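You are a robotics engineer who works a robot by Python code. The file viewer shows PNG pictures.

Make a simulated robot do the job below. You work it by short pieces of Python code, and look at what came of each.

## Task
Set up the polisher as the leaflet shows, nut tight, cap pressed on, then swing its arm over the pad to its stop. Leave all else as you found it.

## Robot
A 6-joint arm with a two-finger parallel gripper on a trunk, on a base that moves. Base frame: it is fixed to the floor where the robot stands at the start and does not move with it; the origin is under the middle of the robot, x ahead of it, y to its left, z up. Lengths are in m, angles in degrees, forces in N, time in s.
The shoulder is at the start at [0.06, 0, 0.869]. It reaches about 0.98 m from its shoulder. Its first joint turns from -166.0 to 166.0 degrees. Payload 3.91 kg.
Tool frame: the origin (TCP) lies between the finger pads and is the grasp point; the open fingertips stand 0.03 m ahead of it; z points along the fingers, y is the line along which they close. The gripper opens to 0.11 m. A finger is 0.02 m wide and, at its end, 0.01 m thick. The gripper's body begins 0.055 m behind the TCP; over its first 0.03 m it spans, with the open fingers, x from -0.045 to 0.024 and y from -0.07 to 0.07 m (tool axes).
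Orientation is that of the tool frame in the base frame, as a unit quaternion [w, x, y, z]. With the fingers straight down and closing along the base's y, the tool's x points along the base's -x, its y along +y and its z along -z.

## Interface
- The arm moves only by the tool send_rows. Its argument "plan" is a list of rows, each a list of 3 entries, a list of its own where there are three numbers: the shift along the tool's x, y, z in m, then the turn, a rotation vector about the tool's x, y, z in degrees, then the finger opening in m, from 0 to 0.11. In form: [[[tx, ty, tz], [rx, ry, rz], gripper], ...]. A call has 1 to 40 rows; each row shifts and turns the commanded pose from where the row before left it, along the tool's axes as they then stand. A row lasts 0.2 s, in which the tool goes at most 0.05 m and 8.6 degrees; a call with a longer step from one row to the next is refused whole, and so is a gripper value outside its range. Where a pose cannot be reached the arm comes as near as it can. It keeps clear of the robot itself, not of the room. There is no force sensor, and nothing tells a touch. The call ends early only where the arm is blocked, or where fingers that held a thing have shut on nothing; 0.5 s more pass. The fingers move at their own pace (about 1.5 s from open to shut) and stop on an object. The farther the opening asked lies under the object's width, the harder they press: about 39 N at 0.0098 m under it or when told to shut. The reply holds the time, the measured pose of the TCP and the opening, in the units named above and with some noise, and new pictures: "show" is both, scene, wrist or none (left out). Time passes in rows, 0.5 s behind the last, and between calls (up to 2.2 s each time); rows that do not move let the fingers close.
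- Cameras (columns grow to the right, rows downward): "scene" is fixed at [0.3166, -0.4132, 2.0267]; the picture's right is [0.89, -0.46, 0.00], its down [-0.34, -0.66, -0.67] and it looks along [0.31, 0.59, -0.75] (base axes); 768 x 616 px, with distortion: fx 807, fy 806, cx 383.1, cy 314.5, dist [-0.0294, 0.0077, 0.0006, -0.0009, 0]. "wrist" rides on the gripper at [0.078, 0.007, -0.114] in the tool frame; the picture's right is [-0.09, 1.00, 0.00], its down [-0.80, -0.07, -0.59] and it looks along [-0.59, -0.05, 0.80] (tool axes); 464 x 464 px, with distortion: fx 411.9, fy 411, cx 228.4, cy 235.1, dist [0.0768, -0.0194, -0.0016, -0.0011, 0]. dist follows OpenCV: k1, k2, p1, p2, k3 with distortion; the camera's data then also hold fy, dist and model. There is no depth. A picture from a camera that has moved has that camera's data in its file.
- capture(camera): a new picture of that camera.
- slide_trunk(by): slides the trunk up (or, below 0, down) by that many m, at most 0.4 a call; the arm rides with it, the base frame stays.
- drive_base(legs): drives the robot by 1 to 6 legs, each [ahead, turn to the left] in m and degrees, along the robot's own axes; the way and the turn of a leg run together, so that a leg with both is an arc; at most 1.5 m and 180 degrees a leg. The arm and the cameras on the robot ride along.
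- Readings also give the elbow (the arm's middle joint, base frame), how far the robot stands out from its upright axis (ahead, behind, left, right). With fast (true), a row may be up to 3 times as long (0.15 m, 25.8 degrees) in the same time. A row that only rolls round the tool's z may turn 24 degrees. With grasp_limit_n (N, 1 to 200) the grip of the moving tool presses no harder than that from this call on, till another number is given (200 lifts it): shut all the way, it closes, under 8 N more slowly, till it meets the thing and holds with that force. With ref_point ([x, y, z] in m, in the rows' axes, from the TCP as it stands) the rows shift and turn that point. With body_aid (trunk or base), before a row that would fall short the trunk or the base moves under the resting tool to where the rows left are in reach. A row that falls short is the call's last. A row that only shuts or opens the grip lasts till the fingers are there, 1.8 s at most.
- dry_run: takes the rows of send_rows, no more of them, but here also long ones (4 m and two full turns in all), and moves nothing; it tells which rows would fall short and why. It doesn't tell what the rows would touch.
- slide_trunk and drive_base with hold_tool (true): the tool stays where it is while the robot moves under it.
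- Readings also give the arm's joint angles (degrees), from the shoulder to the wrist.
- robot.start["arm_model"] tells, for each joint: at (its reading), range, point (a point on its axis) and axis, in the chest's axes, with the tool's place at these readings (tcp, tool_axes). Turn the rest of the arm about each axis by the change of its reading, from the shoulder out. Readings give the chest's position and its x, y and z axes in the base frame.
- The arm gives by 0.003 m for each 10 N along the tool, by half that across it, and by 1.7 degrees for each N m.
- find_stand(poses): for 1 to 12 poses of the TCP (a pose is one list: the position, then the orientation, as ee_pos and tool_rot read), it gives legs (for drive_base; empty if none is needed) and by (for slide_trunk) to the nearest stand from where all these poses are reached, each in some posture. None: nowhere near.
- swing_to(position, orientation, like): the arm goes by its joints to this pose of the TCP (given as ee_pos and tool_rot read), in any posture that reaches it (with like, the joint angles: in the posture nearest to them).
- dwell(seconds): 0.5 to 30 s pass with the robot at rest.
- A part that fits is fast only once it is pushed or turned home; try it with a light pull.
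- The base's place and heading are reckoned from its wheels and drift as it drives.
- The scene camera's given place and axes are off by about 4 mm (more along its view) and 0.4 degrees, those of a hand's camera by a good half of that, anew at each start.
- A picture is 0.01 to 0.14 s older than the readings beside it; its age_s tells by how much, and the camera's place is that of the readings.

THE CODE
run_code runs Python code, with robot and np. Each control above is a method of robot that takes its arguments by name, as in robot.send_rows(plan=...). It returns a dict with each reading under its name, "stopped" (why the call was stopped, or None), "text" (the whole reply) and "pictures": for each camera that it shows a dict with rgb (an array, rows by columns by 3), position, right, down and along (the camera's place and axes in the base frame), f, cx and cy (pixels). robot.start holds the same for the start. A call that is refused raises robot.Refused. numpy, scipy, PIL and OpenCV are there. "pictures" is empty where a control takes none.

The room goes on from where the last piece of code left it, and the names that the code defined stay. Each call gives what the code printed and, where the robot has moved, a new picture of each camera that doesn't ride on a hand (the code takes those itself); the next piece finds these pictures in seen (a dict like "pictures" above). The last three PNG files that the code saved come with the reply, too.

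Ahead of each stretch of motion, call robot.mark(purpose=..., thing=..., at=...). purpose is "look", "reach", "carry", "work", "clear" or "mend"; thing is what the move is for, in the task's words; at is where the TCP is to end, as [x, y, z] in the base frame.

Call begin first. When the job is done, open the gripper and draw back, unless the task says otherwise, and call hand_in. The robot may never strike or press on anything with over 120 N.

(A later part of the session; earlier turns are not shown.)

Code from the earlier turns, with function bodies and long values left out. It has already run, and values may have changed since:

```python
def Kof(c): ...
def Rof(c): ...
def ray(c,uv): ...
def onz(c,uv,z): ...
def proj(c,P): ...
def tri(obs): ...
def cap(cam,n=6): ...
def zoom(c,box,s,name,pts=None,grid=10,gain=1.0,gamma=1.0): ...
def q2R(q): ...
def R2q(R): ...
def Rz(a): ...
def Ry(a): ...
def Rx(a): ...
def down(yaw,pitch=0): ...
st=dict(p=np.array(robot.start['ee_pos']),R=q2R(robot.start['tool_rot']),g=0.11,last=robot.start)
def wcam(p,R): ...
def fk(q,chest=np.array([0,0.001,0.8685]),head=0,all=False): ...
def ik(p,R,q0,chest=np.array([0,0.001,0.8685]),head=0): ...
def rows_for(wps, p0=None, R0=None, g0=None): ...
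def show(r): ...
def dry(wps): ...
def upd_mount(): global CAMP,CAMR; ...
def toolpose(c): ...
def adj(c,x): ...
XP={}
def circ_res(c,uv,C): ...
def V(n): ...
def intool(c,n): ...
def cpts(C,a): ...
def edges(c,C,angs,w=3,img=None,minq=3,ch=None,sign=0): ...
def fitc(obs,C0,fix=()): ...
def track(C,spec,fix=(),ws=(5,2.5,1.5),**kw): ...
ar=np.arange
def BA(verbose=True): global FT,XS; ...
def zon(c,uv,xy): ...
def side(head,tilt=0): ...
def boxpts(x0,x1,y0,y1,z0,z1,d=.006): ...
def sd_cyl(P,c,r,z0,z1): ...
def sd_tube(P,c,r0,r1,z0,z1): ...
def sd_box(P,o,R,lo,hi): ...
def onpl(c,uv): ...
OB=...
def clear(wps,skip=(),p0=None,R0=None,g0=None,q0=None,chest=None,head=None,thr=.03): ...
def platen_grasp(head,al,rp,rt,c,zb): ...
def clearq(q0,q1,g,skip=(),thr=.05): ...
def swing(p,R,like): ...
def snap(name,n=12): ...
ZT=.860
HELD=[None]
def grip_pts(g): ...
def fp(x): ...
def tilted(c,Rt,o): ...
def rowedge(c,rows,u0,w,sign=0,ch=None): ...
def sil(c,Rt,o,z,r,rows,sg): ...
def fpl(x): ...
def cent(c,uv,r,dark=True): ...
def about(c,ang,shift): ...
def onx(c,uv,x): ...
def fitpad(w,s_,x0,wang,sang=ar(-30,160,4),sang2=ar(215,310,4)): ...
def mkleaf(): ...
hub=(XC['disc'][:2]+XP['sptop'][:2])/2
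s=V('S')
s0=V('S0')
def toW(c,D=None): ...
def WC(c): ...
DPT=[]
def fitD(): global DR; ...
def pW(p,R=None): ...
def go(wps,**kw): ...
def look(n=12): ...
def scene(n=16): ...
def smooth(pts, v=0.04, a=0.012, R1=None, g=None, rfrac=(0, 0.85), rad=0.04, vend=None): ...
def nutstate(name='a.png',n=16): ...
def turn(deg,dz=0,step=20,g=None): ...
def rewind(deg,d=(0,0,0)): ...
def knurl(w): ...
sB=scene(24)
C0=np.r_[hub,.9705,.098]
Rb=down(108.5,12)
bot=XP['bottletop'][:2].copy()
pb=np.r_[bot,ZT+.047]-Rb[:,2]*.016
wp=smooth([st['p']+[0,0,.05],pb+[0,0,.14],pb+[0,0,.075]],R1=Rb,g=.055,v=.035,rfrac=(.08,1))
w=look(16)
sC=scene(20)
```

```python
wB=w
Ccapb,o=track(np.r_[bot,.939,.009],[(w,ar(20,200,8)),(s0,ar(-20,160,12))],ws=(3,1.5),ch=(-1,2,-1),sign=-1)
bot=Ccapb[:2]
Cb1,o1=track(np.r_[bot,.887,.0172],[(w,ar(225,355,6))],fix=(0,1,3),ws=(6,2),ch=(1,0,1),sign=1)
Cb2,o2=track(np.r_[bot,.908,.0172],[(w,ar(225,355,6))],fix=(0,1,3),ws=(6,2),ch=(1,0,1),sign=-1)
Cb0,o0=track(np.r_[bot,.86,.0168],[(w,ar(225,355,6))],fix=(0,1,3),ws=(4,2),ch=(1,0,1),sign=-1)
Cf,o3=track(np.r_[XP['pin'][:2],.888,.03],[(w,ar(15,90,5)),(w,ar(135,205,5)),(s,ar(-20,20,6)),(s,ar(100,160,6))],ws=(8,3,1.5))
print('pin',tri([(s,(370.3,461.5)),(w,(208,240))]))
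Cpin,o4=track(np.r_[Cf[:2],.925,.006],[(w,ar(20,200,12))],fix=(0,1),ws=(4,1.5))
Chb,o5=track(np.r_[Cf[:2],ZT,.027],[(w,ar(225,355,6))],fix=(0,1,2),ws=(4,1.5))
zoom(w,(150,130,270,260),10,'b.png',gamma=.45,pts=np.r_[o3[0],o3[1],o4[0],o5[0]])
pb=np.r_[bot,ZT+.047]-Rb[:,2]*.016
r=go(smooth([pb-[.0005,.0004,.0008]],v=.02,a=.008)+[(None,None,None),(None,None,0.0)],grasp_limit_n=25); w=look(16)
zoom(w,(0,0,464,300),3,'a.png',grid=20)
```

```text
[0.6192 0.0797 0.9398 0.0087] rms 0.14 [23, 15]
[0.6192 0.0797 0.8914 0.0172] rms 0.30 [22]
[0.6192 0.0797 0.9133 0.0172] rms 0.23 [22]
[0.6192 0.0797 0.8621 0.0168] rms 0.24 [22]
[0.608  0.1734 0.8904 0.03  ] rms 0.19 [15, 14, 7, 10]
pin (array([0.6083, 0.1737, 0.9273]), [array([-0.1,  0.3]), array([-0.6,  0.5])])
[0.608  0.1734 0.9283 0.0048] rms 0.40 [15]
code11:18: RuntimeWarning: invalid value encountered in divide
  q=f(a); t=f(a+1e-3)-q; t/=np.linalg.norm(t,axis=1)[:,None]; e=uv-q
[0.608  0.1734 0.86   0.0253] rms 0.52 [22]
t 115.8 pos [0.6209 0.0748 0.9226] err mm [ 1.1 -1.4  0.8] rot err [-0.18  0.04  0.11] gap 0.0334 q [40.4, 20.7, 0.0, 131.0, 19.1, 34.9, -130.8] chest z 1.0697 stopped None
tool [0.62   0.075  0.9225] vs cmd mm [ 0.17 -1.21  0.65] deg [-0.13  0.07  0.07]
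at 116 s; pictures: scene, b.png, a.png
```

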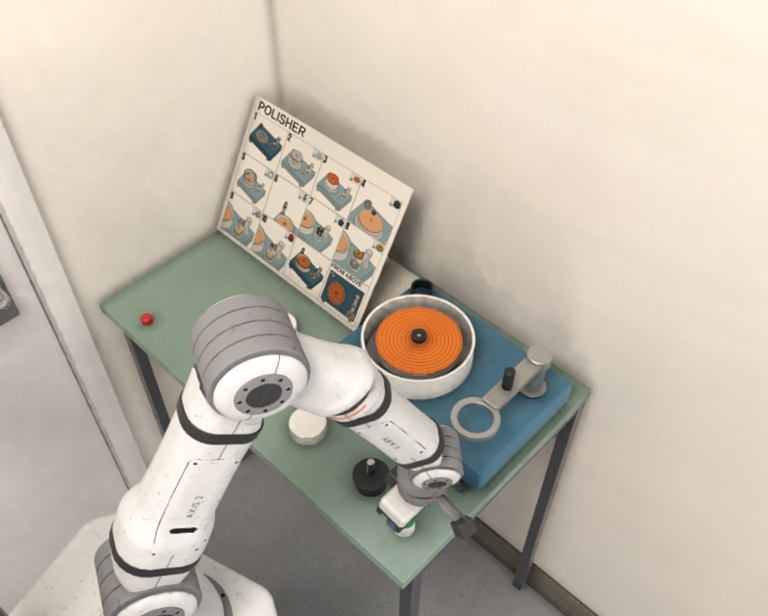

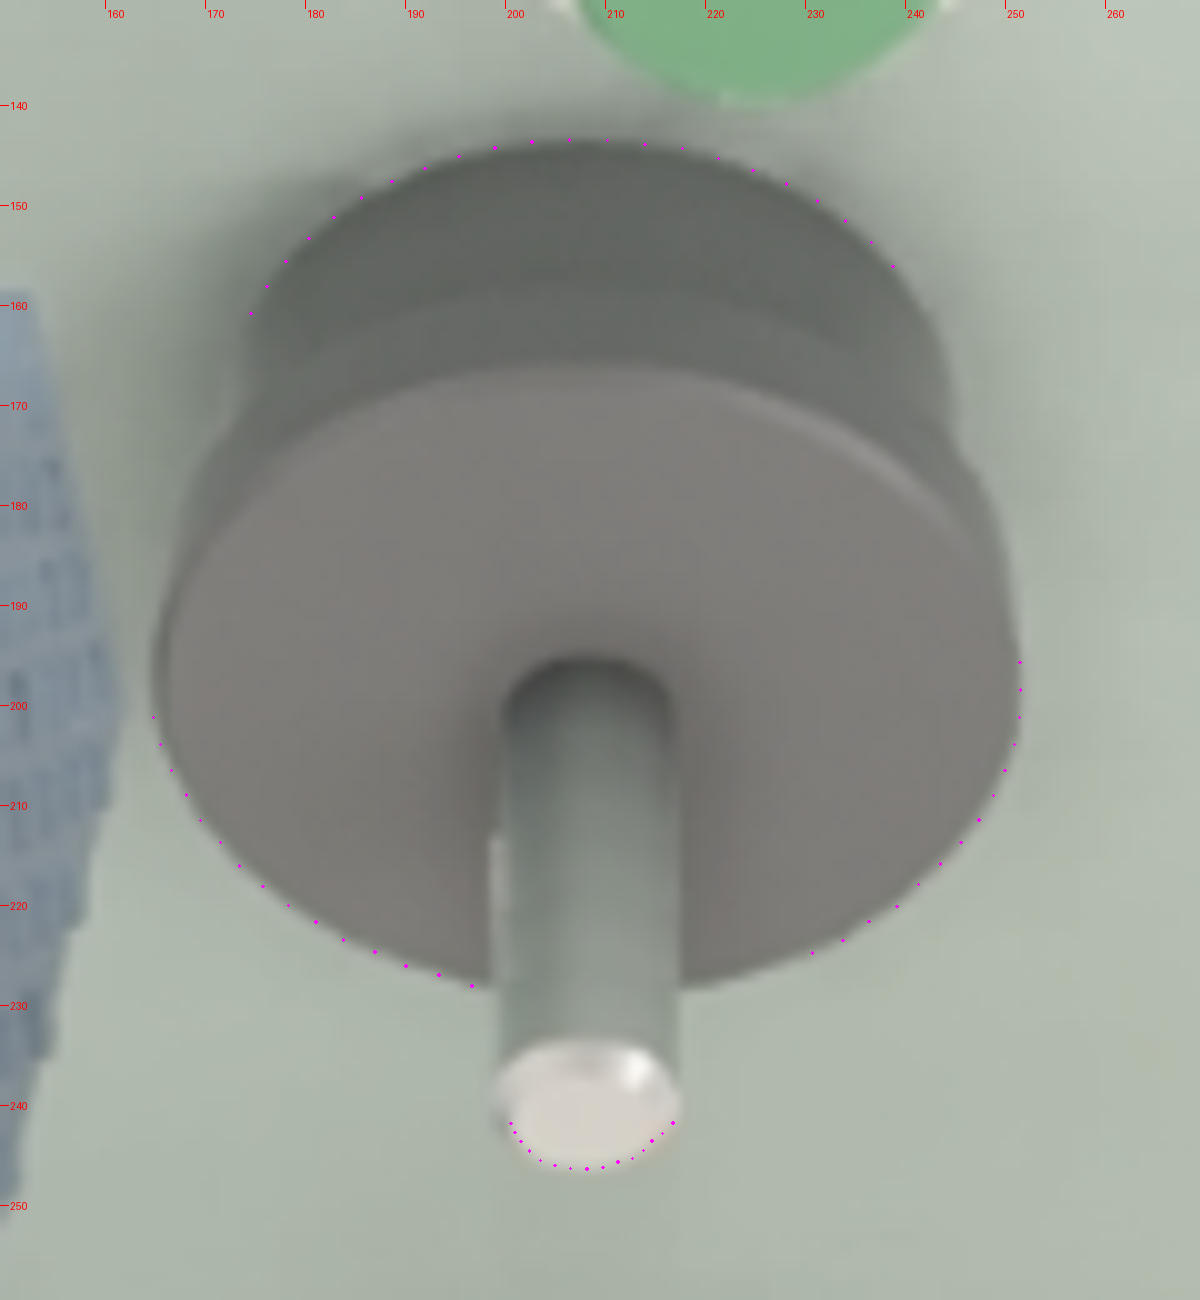

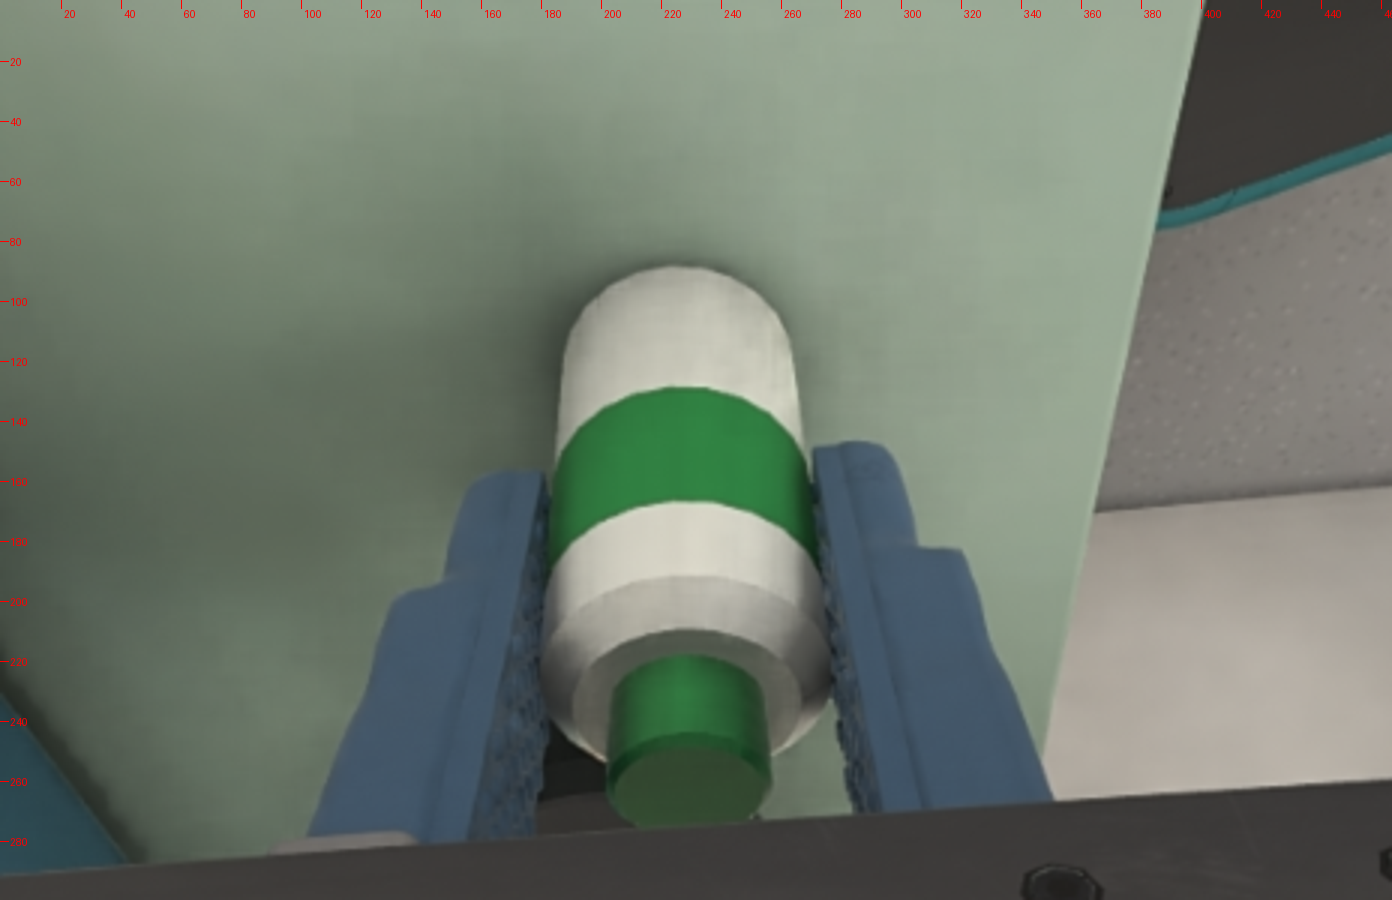

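```python
wBg=w
Cb,o=track(np.r_[bot,.861,.0168],[(w,ar(215,362,6))],fix=(2,3),ws=(5,2),ch=(1,0,1),sign=-1)
Cb_,o=track(np.r_[bot,.9133,.0172],[(w,ar(225,355,6))],fix=(2,3),ws=(5,2),ch=(1,0,1),sign=-1)
BOTB=w['tR'].T@(np.r_[Cb[:2],ZT]-w['tp']); print(BOTB)
Ccup,o=track(np.r_[XP['cup'],.0205],[(s0,ar(-25,160,10)),(V('W1'),ar(-60,100,10))],ws=(2,1.5)); print(XP['cup'])
cup=Ccup[:2]
OB.pop('bottle'); OB['holder']=lambda P:np.minimum(sd_cyl(P,Cf,.03,ZT,.891),sd_cyl(P,Cf,.006,ZT,.929))
a=np.radians(ar(0,360,15)); HELD[0]=(BOTB+np.concatenate([np.c_[.017*np.cos(a),.017*np.sin(a),np.full(len(a),z_)] for z_ in(0,.02,.04,.06)])@Rb,.034)
pc_=np.r_[cup,.975]-Rb@BOTB
wp=smooth([st['p']+[0,0,.15],np.r_[.69,.25,1.08],pc_+[0,0,.04],pc_],v=.04,a=.011,rad=.04); q=clear(wp+[(pc_-[0,0,.054],None,None,.01)]); dry(wp)
```

```text
[0.6184 0.0788 0.861  0.0168] rms 0.22 [25]
[0.6185 0.0782 0.9133 0.0172] rms 0.22 [22]
[0.0088 0.0001 0.062 ]
[0.8614 0.4563 0.9421 0.0203] rms 0.21 [16, 16]
[0.8606 0.456  0.9421]
{('held', 'table'): 3.7, ('wrist', 'wallB'): 26.6, ('body', 'leaflet'): 28.8, ('held', 'ring'): 29.9, ('held', 'cup'): -0.9, ('fing', 'ring'): 12.8, ('held', 'base'): 0.5, ('fing', 'cup'): 12.1}
26 rows; q end [  5.7  54.6   0.   54.7  12.7  69.1 -84.7   0. ] 
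 min [   6.    6.    0.   48.   12.   36. -130.    0.] max [ 40.  55.   0. 131.  19.  79. -82.   0.] maxstep [ 5.  6.  0. 10.  2.  6.  5.  0.]
20 every row is in reach
at 116 s; pictures: scene
```

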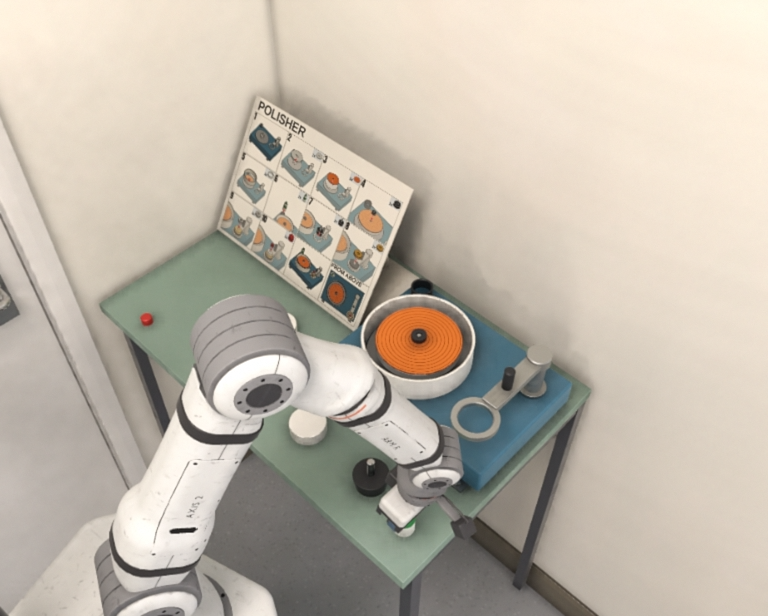

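```python
robot.mark(purpose='carry',thing='bottle',at=[float(pc_[0]),float(pc_[1]),float(pc_[2]-.054)])
r=go(wp); w=look(20); sD=scene(16)
bb=w['tp']+w['tR']@BOTB; print('bottle foot',bb)
zoom(w,(100,0,360,280),5,'a.png',grid=20,gamma=.6,pts=proj(w,np.r_[cpts(Ccup,ar(0,360,10)),cpts(np.r_[bb[:2],bb[2]+.001,.0168],ar(0,360,10))])); zoom(sD,(385,215,465,315),10,'b.png',pts=proj(sD,cpts(np.r_[bb,.017],ar(0,360,20))))
```

```text
t 120.2 pos [0.8635 0.4518 1.0366] err mm [ 0.6 -0.5 -0.9] rot err [-0.18  0.04  0.11] gap 0.0334 q [6.2, 52.8, 0.0, 49.7, 12.1, 75.9, -83.1] chest z 1.0697 stopped None
tool [0.8612 0.4537 1.0358] vs cmd mm [-1.63  1.35 -1.69] deg [-0.11  0.21  0.13]
bottle foot [0.8595 0.4575 0.9733]
at 120 s; pictures: scene, a.png, b.png
```

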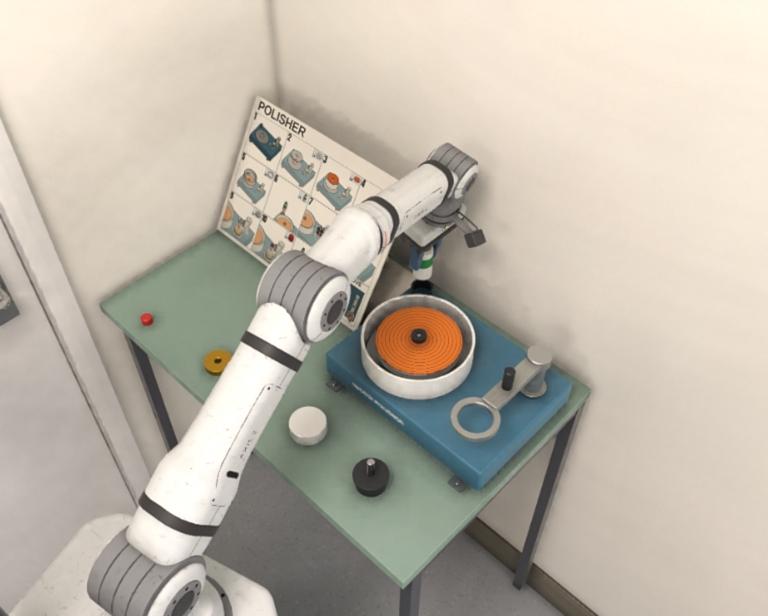

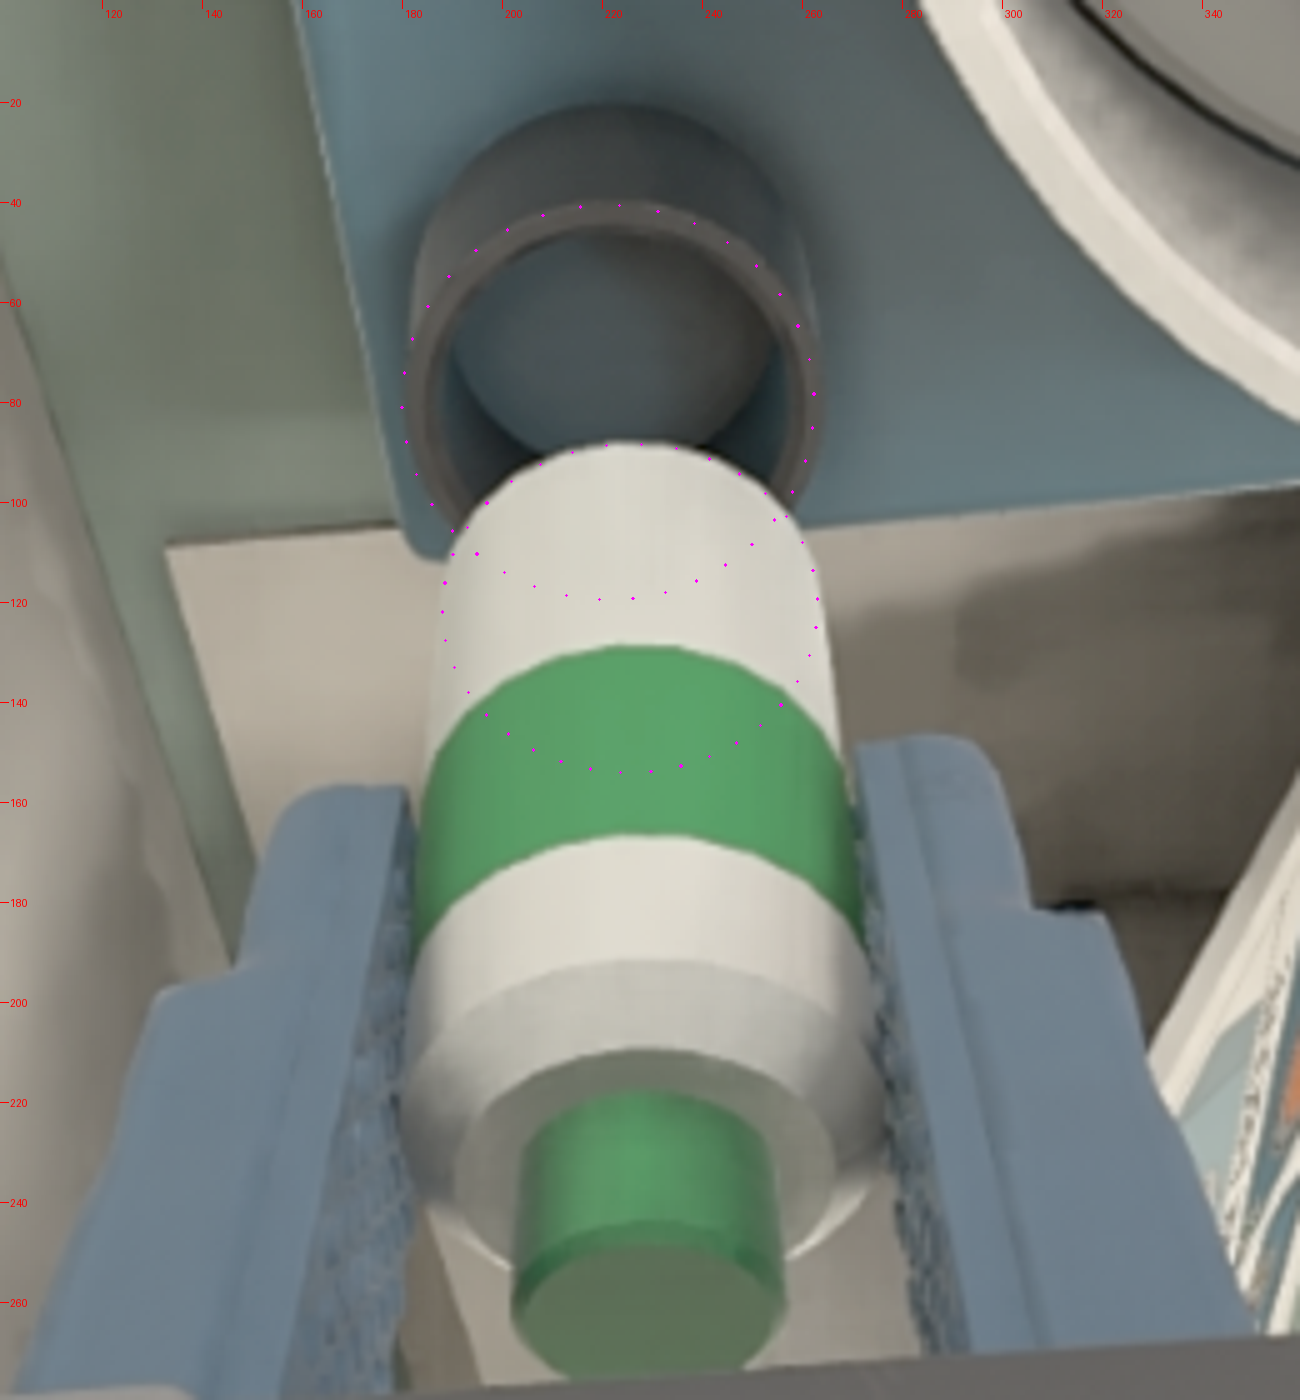

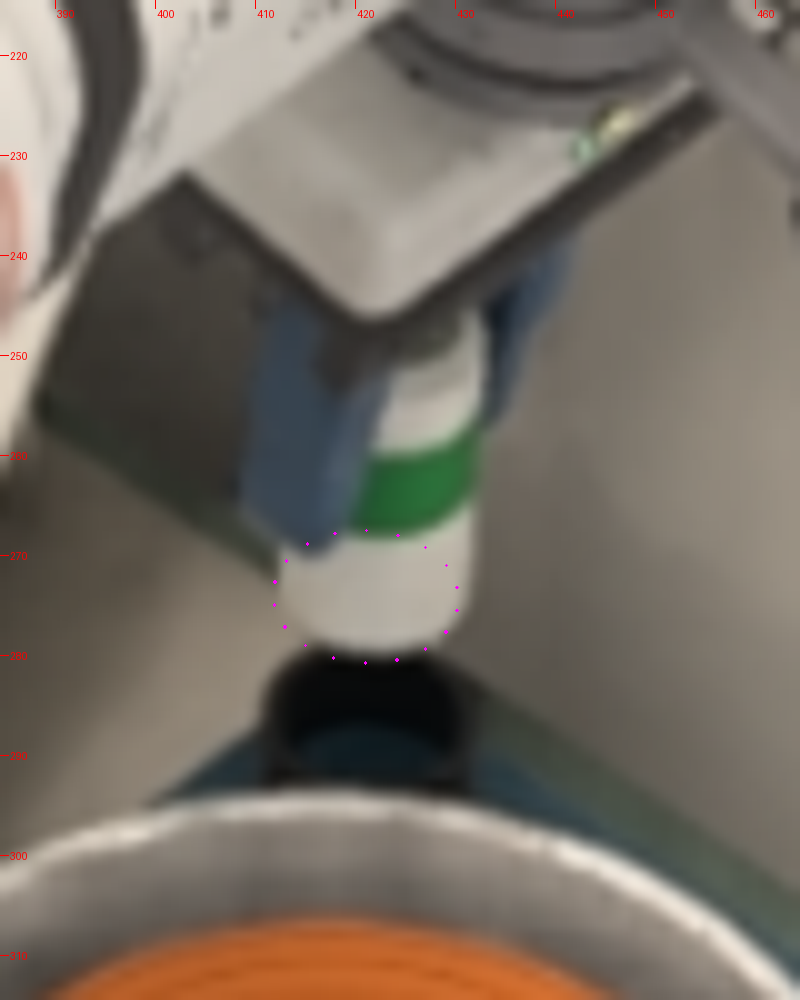

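```python
Cc,o=track(Ccup,[(w,ar(190,385,6))],fix=(2,),ws=(2.5,1.5),minq=1.5)
Cci,o2=track(Cc-[0,0,0,.0025],[(w,ar(245,335,6))],fix=(0,1,2),ws=(2,1.5),minq=1)
Ccb,o3=track(Cc-[0,0,.022,0],[(w,ar(235,345,6))],fix=(0,1,3),ws=(2,1.5),minq=1)
d=np.r_[Cc[:2]-bb[:2],.9455-bb[2]]; print(d)
r=go(smooth([st['p']+d],v=.01,a=.006)); w=look(20); sD=scene(24)
bb=w['tp']+w['tR']@BOTB
Cc2,o=track(Cc,[(w,ar(200,380,6))],fix=(2,3),ws=(3,1.5),minq=1.5)
Ccb2,o3=track(Ccb,[(w,ar(225,355,6))],fix=(2,3),ws=(3,1.5),minq=1)
print('foot',bb,'off mm',(bb[:2]-Cc2[:2])*1e3,(bb[:2]-Ccb2[:2])*1e3)
zoom(w,(160,40,290,170),9,'a.png',gamma=.6,pts=np.r_[o[0],o3[0]]); zoom(sD,(400,250,445,305),16,'b.png',gamma=.7,pts=proj(sD,cpts(np.r_[cup,.946,.017],ar(0,360,20))))
```

```text
[0.8619 0.4555 0.9421 0.0197] rms 0.66 [27]
[0.8619 0.4555 0.9421 0.0175] rms 0.37 [11]
[0.8619 0.4555 0.9213 0.0197] rms 0.58 [14]
[ 0.0024 -0.0021 -0.0278]
t 121.6 pos [0.8664 0.4498 1.0084] err mm [ 1.1 -0.4 -1.3] rot err [-0.18  0.04  0.11] gap 0.0334 q [6.5, 54.1, 0.0, 51.5, 12.3, 72.9, -84.0] chest z 1.0697 stopped None
tool [0.8649 0.4508 1.0093] vs cmd mm [-0.38  0.6  -0.37] deg [-0.21  0.17  0.1 ]
[0.8618 0.4566 0.9421 0.0197] rms 0.48 [20]
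[0.8612 0.4551 0.9213 0.0197] rms 0.61 [22]
foot [0.8632 0.4546 0.9468] off mm [ 1.4112 -2.0302] [ 1.9981 -0.4795]
at 122 s; pictures: scene, a.png, b.png
```

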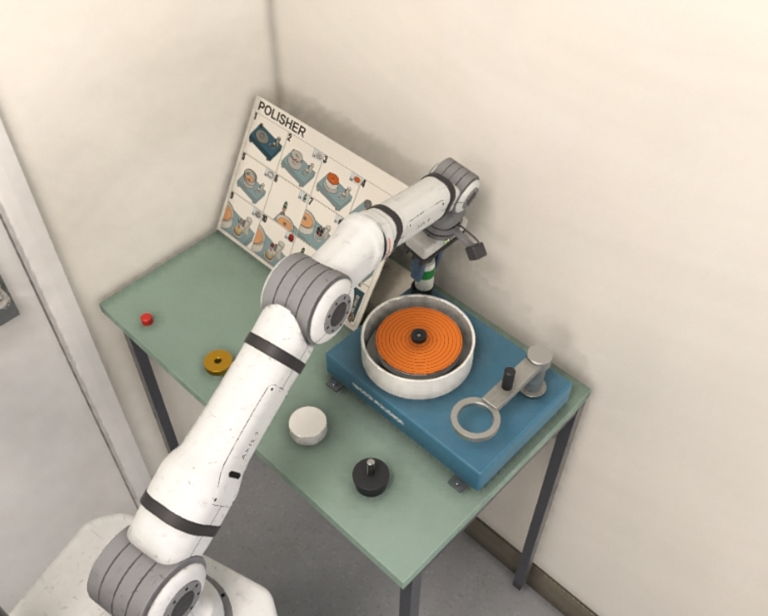

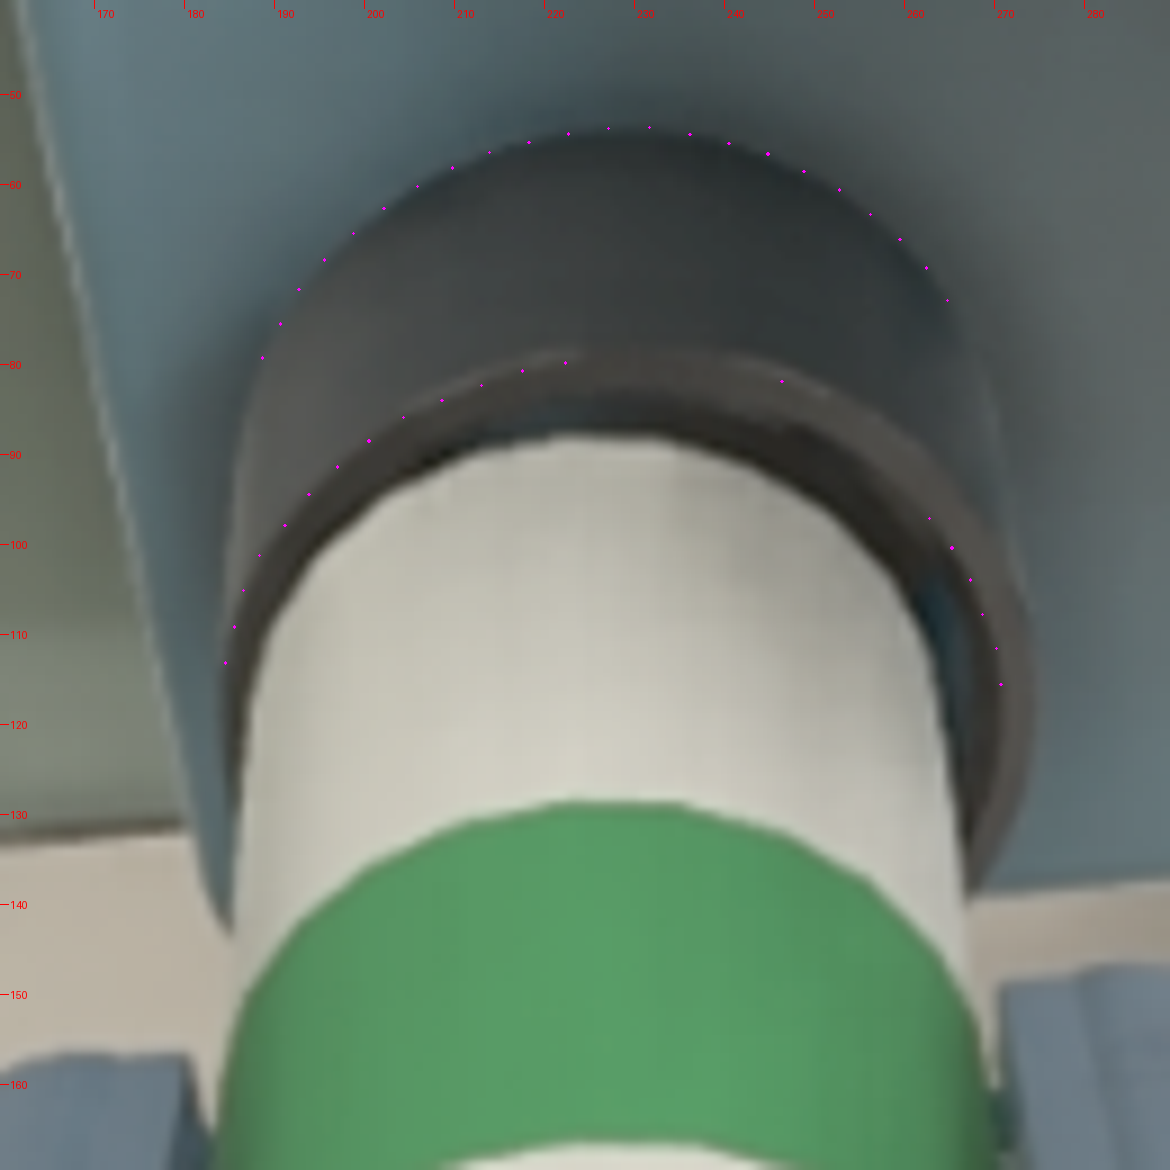

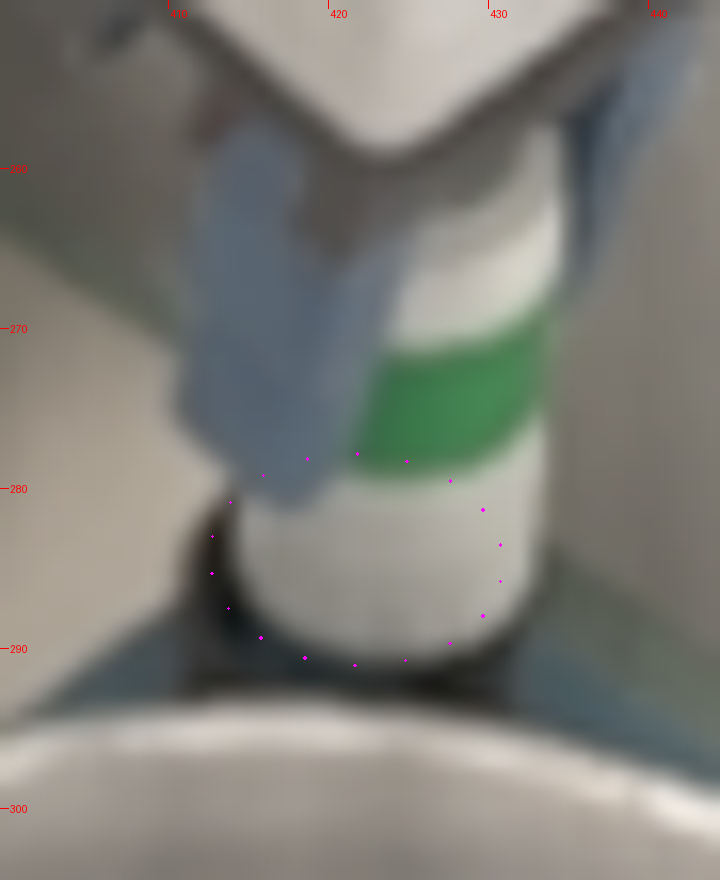

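```python
r=go([(st['p']+[-.0021,.0014,-.003],None,None,.002)]); w=look(20); sD=scene(24)
bb=w['tp']+w['tR']@BOTB; print(bb)
zoom(w,(160,40,290,170),9,'a.png',gamma=.6); zoom(sD,(400,250,445,305),16,'b.png',gamma=.7,pts=proj(sD,cpts(np.r_[cup,.944,.017],ar(0,360,20))))
```

```text
t 122.5 pos [0.8627 0.4507 1.0059] err mm [-0.5 -1.  -0.8] rot err [-0.18  0.04  0.11] gap 0.0334 q [6.3, 53.7, 0.0, 52.7, 12.3, 72.0, -84.0] chest z 1.0697 stopped None
tool [0.8632 0.4515 1.0061] vs cmd mm [ 0.06 -0.14 -0.63] deg [-0.12  0.12  0.06]
[0.8616 0.4554 0.9436]
at 122 s; pictures: scene, a.png, b.png
```

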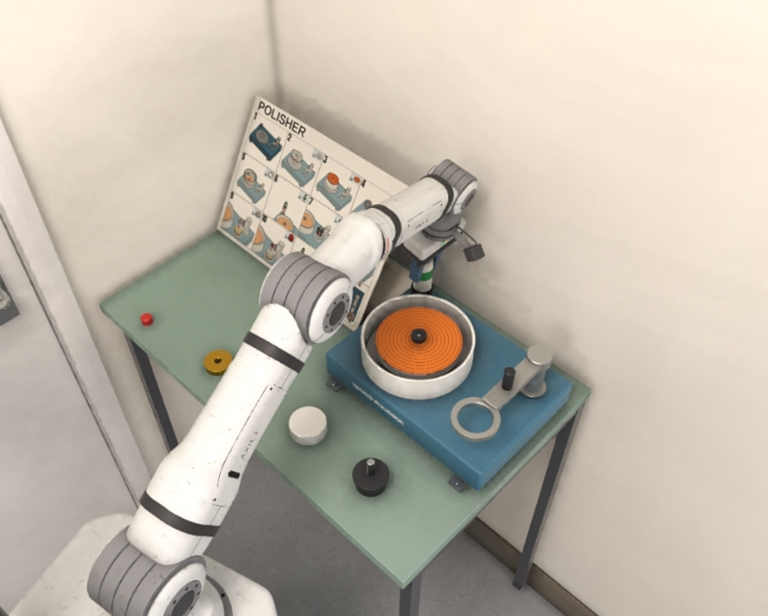

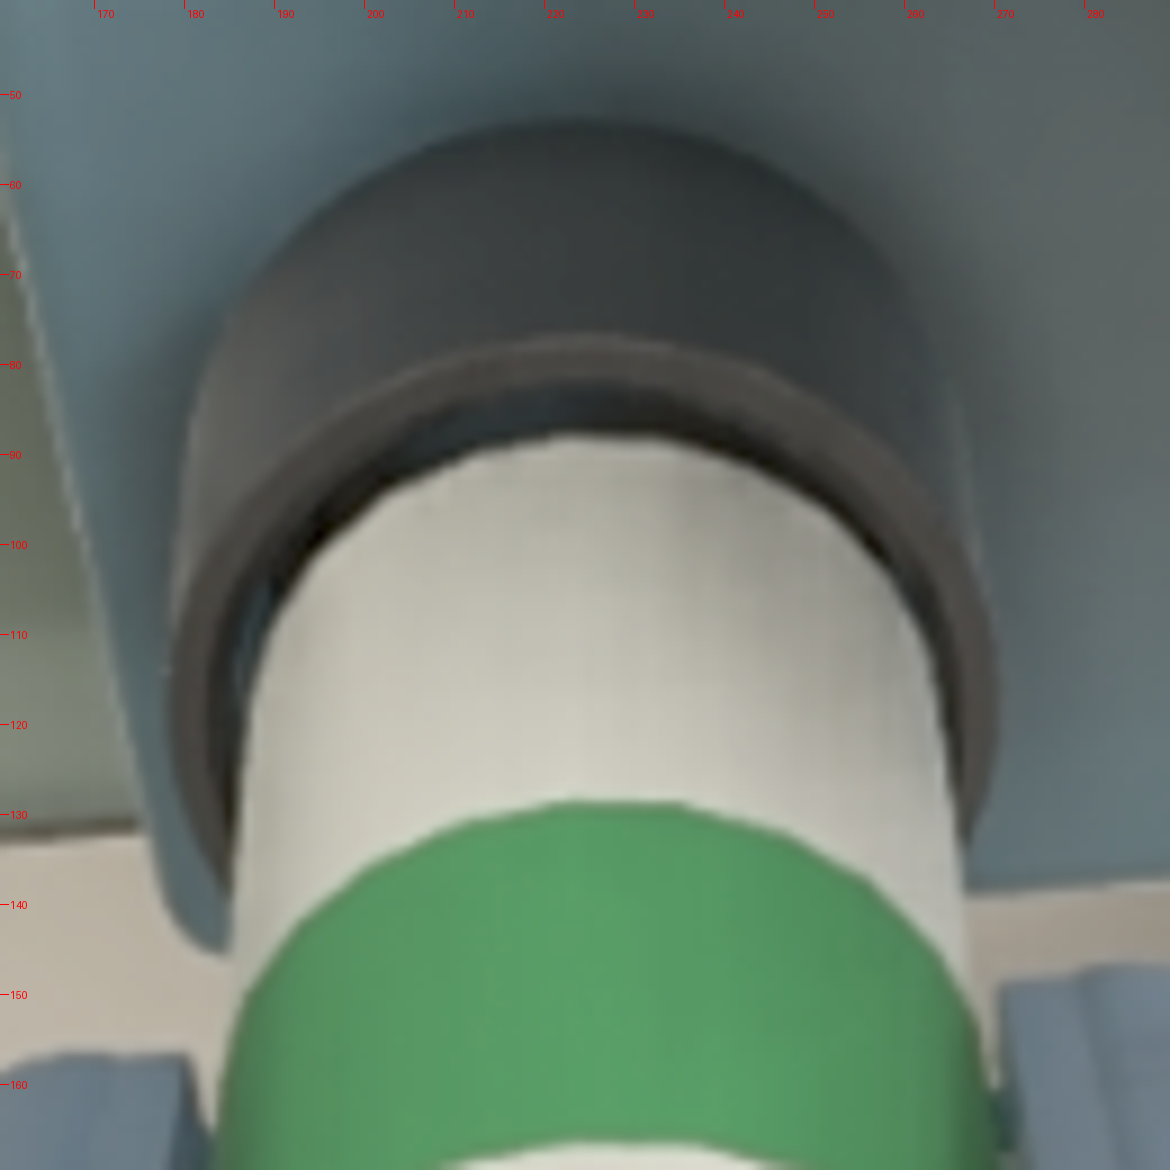

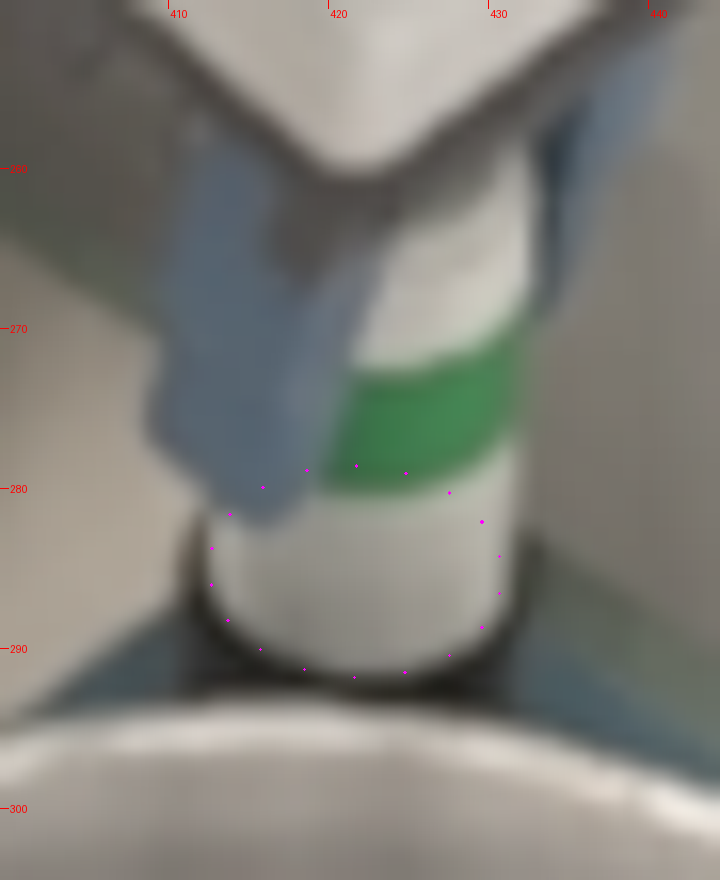

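```python
p=st['p'].copy()
r=go([(p+[.0003,0,-.007],None,None,.0025),(p+[.0003,0,-.0228],None,None,.004)]); w=look(12)
bb=w['tp']+w['tR']@BOTB; print(bb)
zoom(w,(130,40,330,280),5,'a.png',gamma=.6)
```

```text
t 124.3 pos [0.864  0.4507 0.983 ] err mm [ 0.5 -1.  -0.9] rot err [-0.08 -0.01  0.03] gap 0.0334 q [6.3, 54.8, 0.0, 54.2, 12.7, 69.4, -84.7] chest z 1.0697 stopped None
tool [0.863  0.4527 0.9827] vs cmd mm [-0.49  1.02 -1.16] deg [0.   0.05 0.15]
[0.8614 0.4567 0.9202]
at 124 s; pictures: scene, a.png
```

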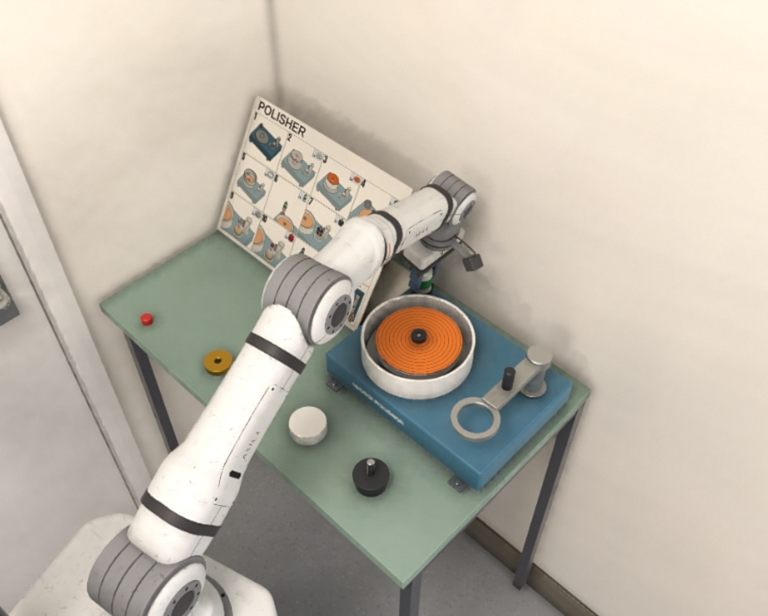

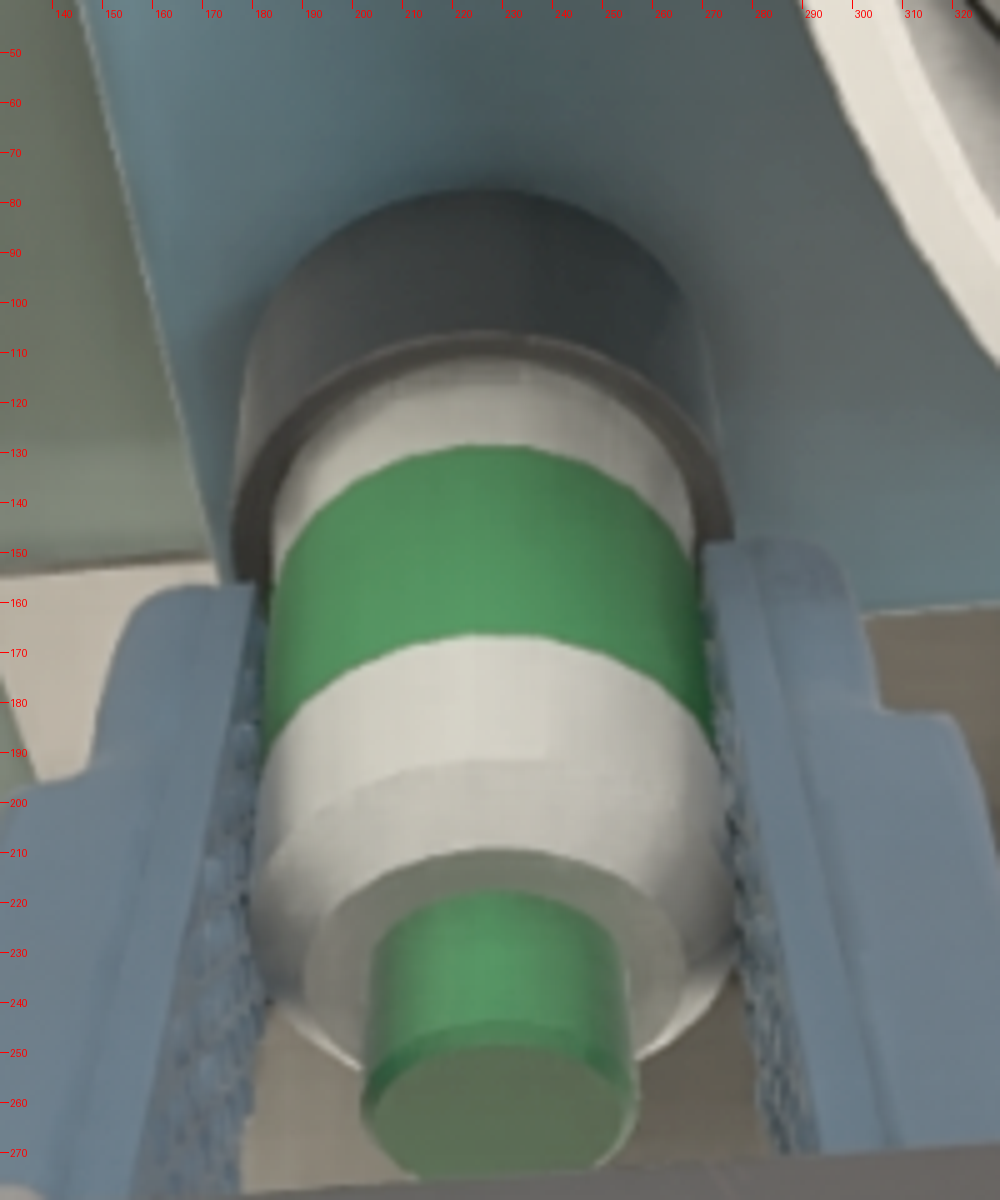

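```python
HELD[0]=None; OB['bottle']=lambda P:np.minimum(sd_cyl(P,cup,.017,.92,.988),sd_cyl(P,cup,.009,.92,1.001))
Rh=down(108.5); ph=np.r_[Cf[:2],.927]
robot.mark(purpose='clear',thing='bottle',at=[float(x) for x in st['p']-Rb[:,2]*.07])
r=go([(None,None,.044)])
wp=smooth([st['p']-Rb[:,2]*.085,np.r_[.66,.22,1.035],ph+[0,0,.075],ph],R1=Rh,v=.042,a=.011,rad=.03,rfrac=(.25,.7))
wp=[(a_,b_,(None if i<6 else .03),c_,d_) for i,(a_,b_,_,c_,d_) in enumerate(wp)]; q=clear(wp)
robot.mark(purpose='reach',thing='holder',at=[float(x) for x in ph])
r=go(wp); w=look(16); sE=scene(16)
Cf2,o=track(Cf,[(w,ar(215,365,5))],fix=(2,3),ws=(4,1.5),minq=1,sign=-1)
zoom(w,(100,40,360,280),5,'a.png',gamma=.6,grid=20,pts=proj(w,cpts(Cf,ar(0,360,10)))); zoom(sE,(385,235,465,315),10,'b.png',pts=proj(sE,cpts(np.r_[cup,1.0003,.0087],ar(0,360,30))))
```

```text
t 125.1 pos [0.8636 0.4504 0.9834] err mm [ 0.1 -1.3 -0.5] rot err [-0.08 -0.01  0.03] gap 0.0441 q [6.3, 54.7, 0.0, 54.5, 12.7, 69.2, -84.7] chest z 1.0697 stopped None
{('fing', 'cup'): 16.9, ('fing', 'ring'): 9.1, ('fing', 'bottle'): 4.5, ('wrist', 'wallB'): 26.2, ('fing', 'holder'): 6.0}
17 rows; q end [ 18.7  18.    0.  133.4  -0.   28.6 -93.3   0. ] 
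 min [  6.  10.   0.  51.  -0.  29. -93.   0.] max [ 19.  54.   0. 133.  13.  76. -84.   0.] maxstep [ 2.  7.  0. 12.  2.  6.  2.  0.]
t 128.9 pos [0.6098 0.1709 0.9265] err mm [ 1.9 -2.5 -0.5] rot err [-0.19  0.13  0.18] gap 0.0293 q [19.4, 18.1, 0.0, 133.0, 0.0, 29.1, -93.4] chest z 1.0697 stopped None
tool [0.6082 0.1727 0.9282] vs cmd mm [ 0.19 -0.71  1.19] deg [0.01 0.19 0.07]
[0.6074 0.1728 0.8904 0.03  ] rms 0.77 [10]
at 129 s; pictures: scene, a.png, b.png
```

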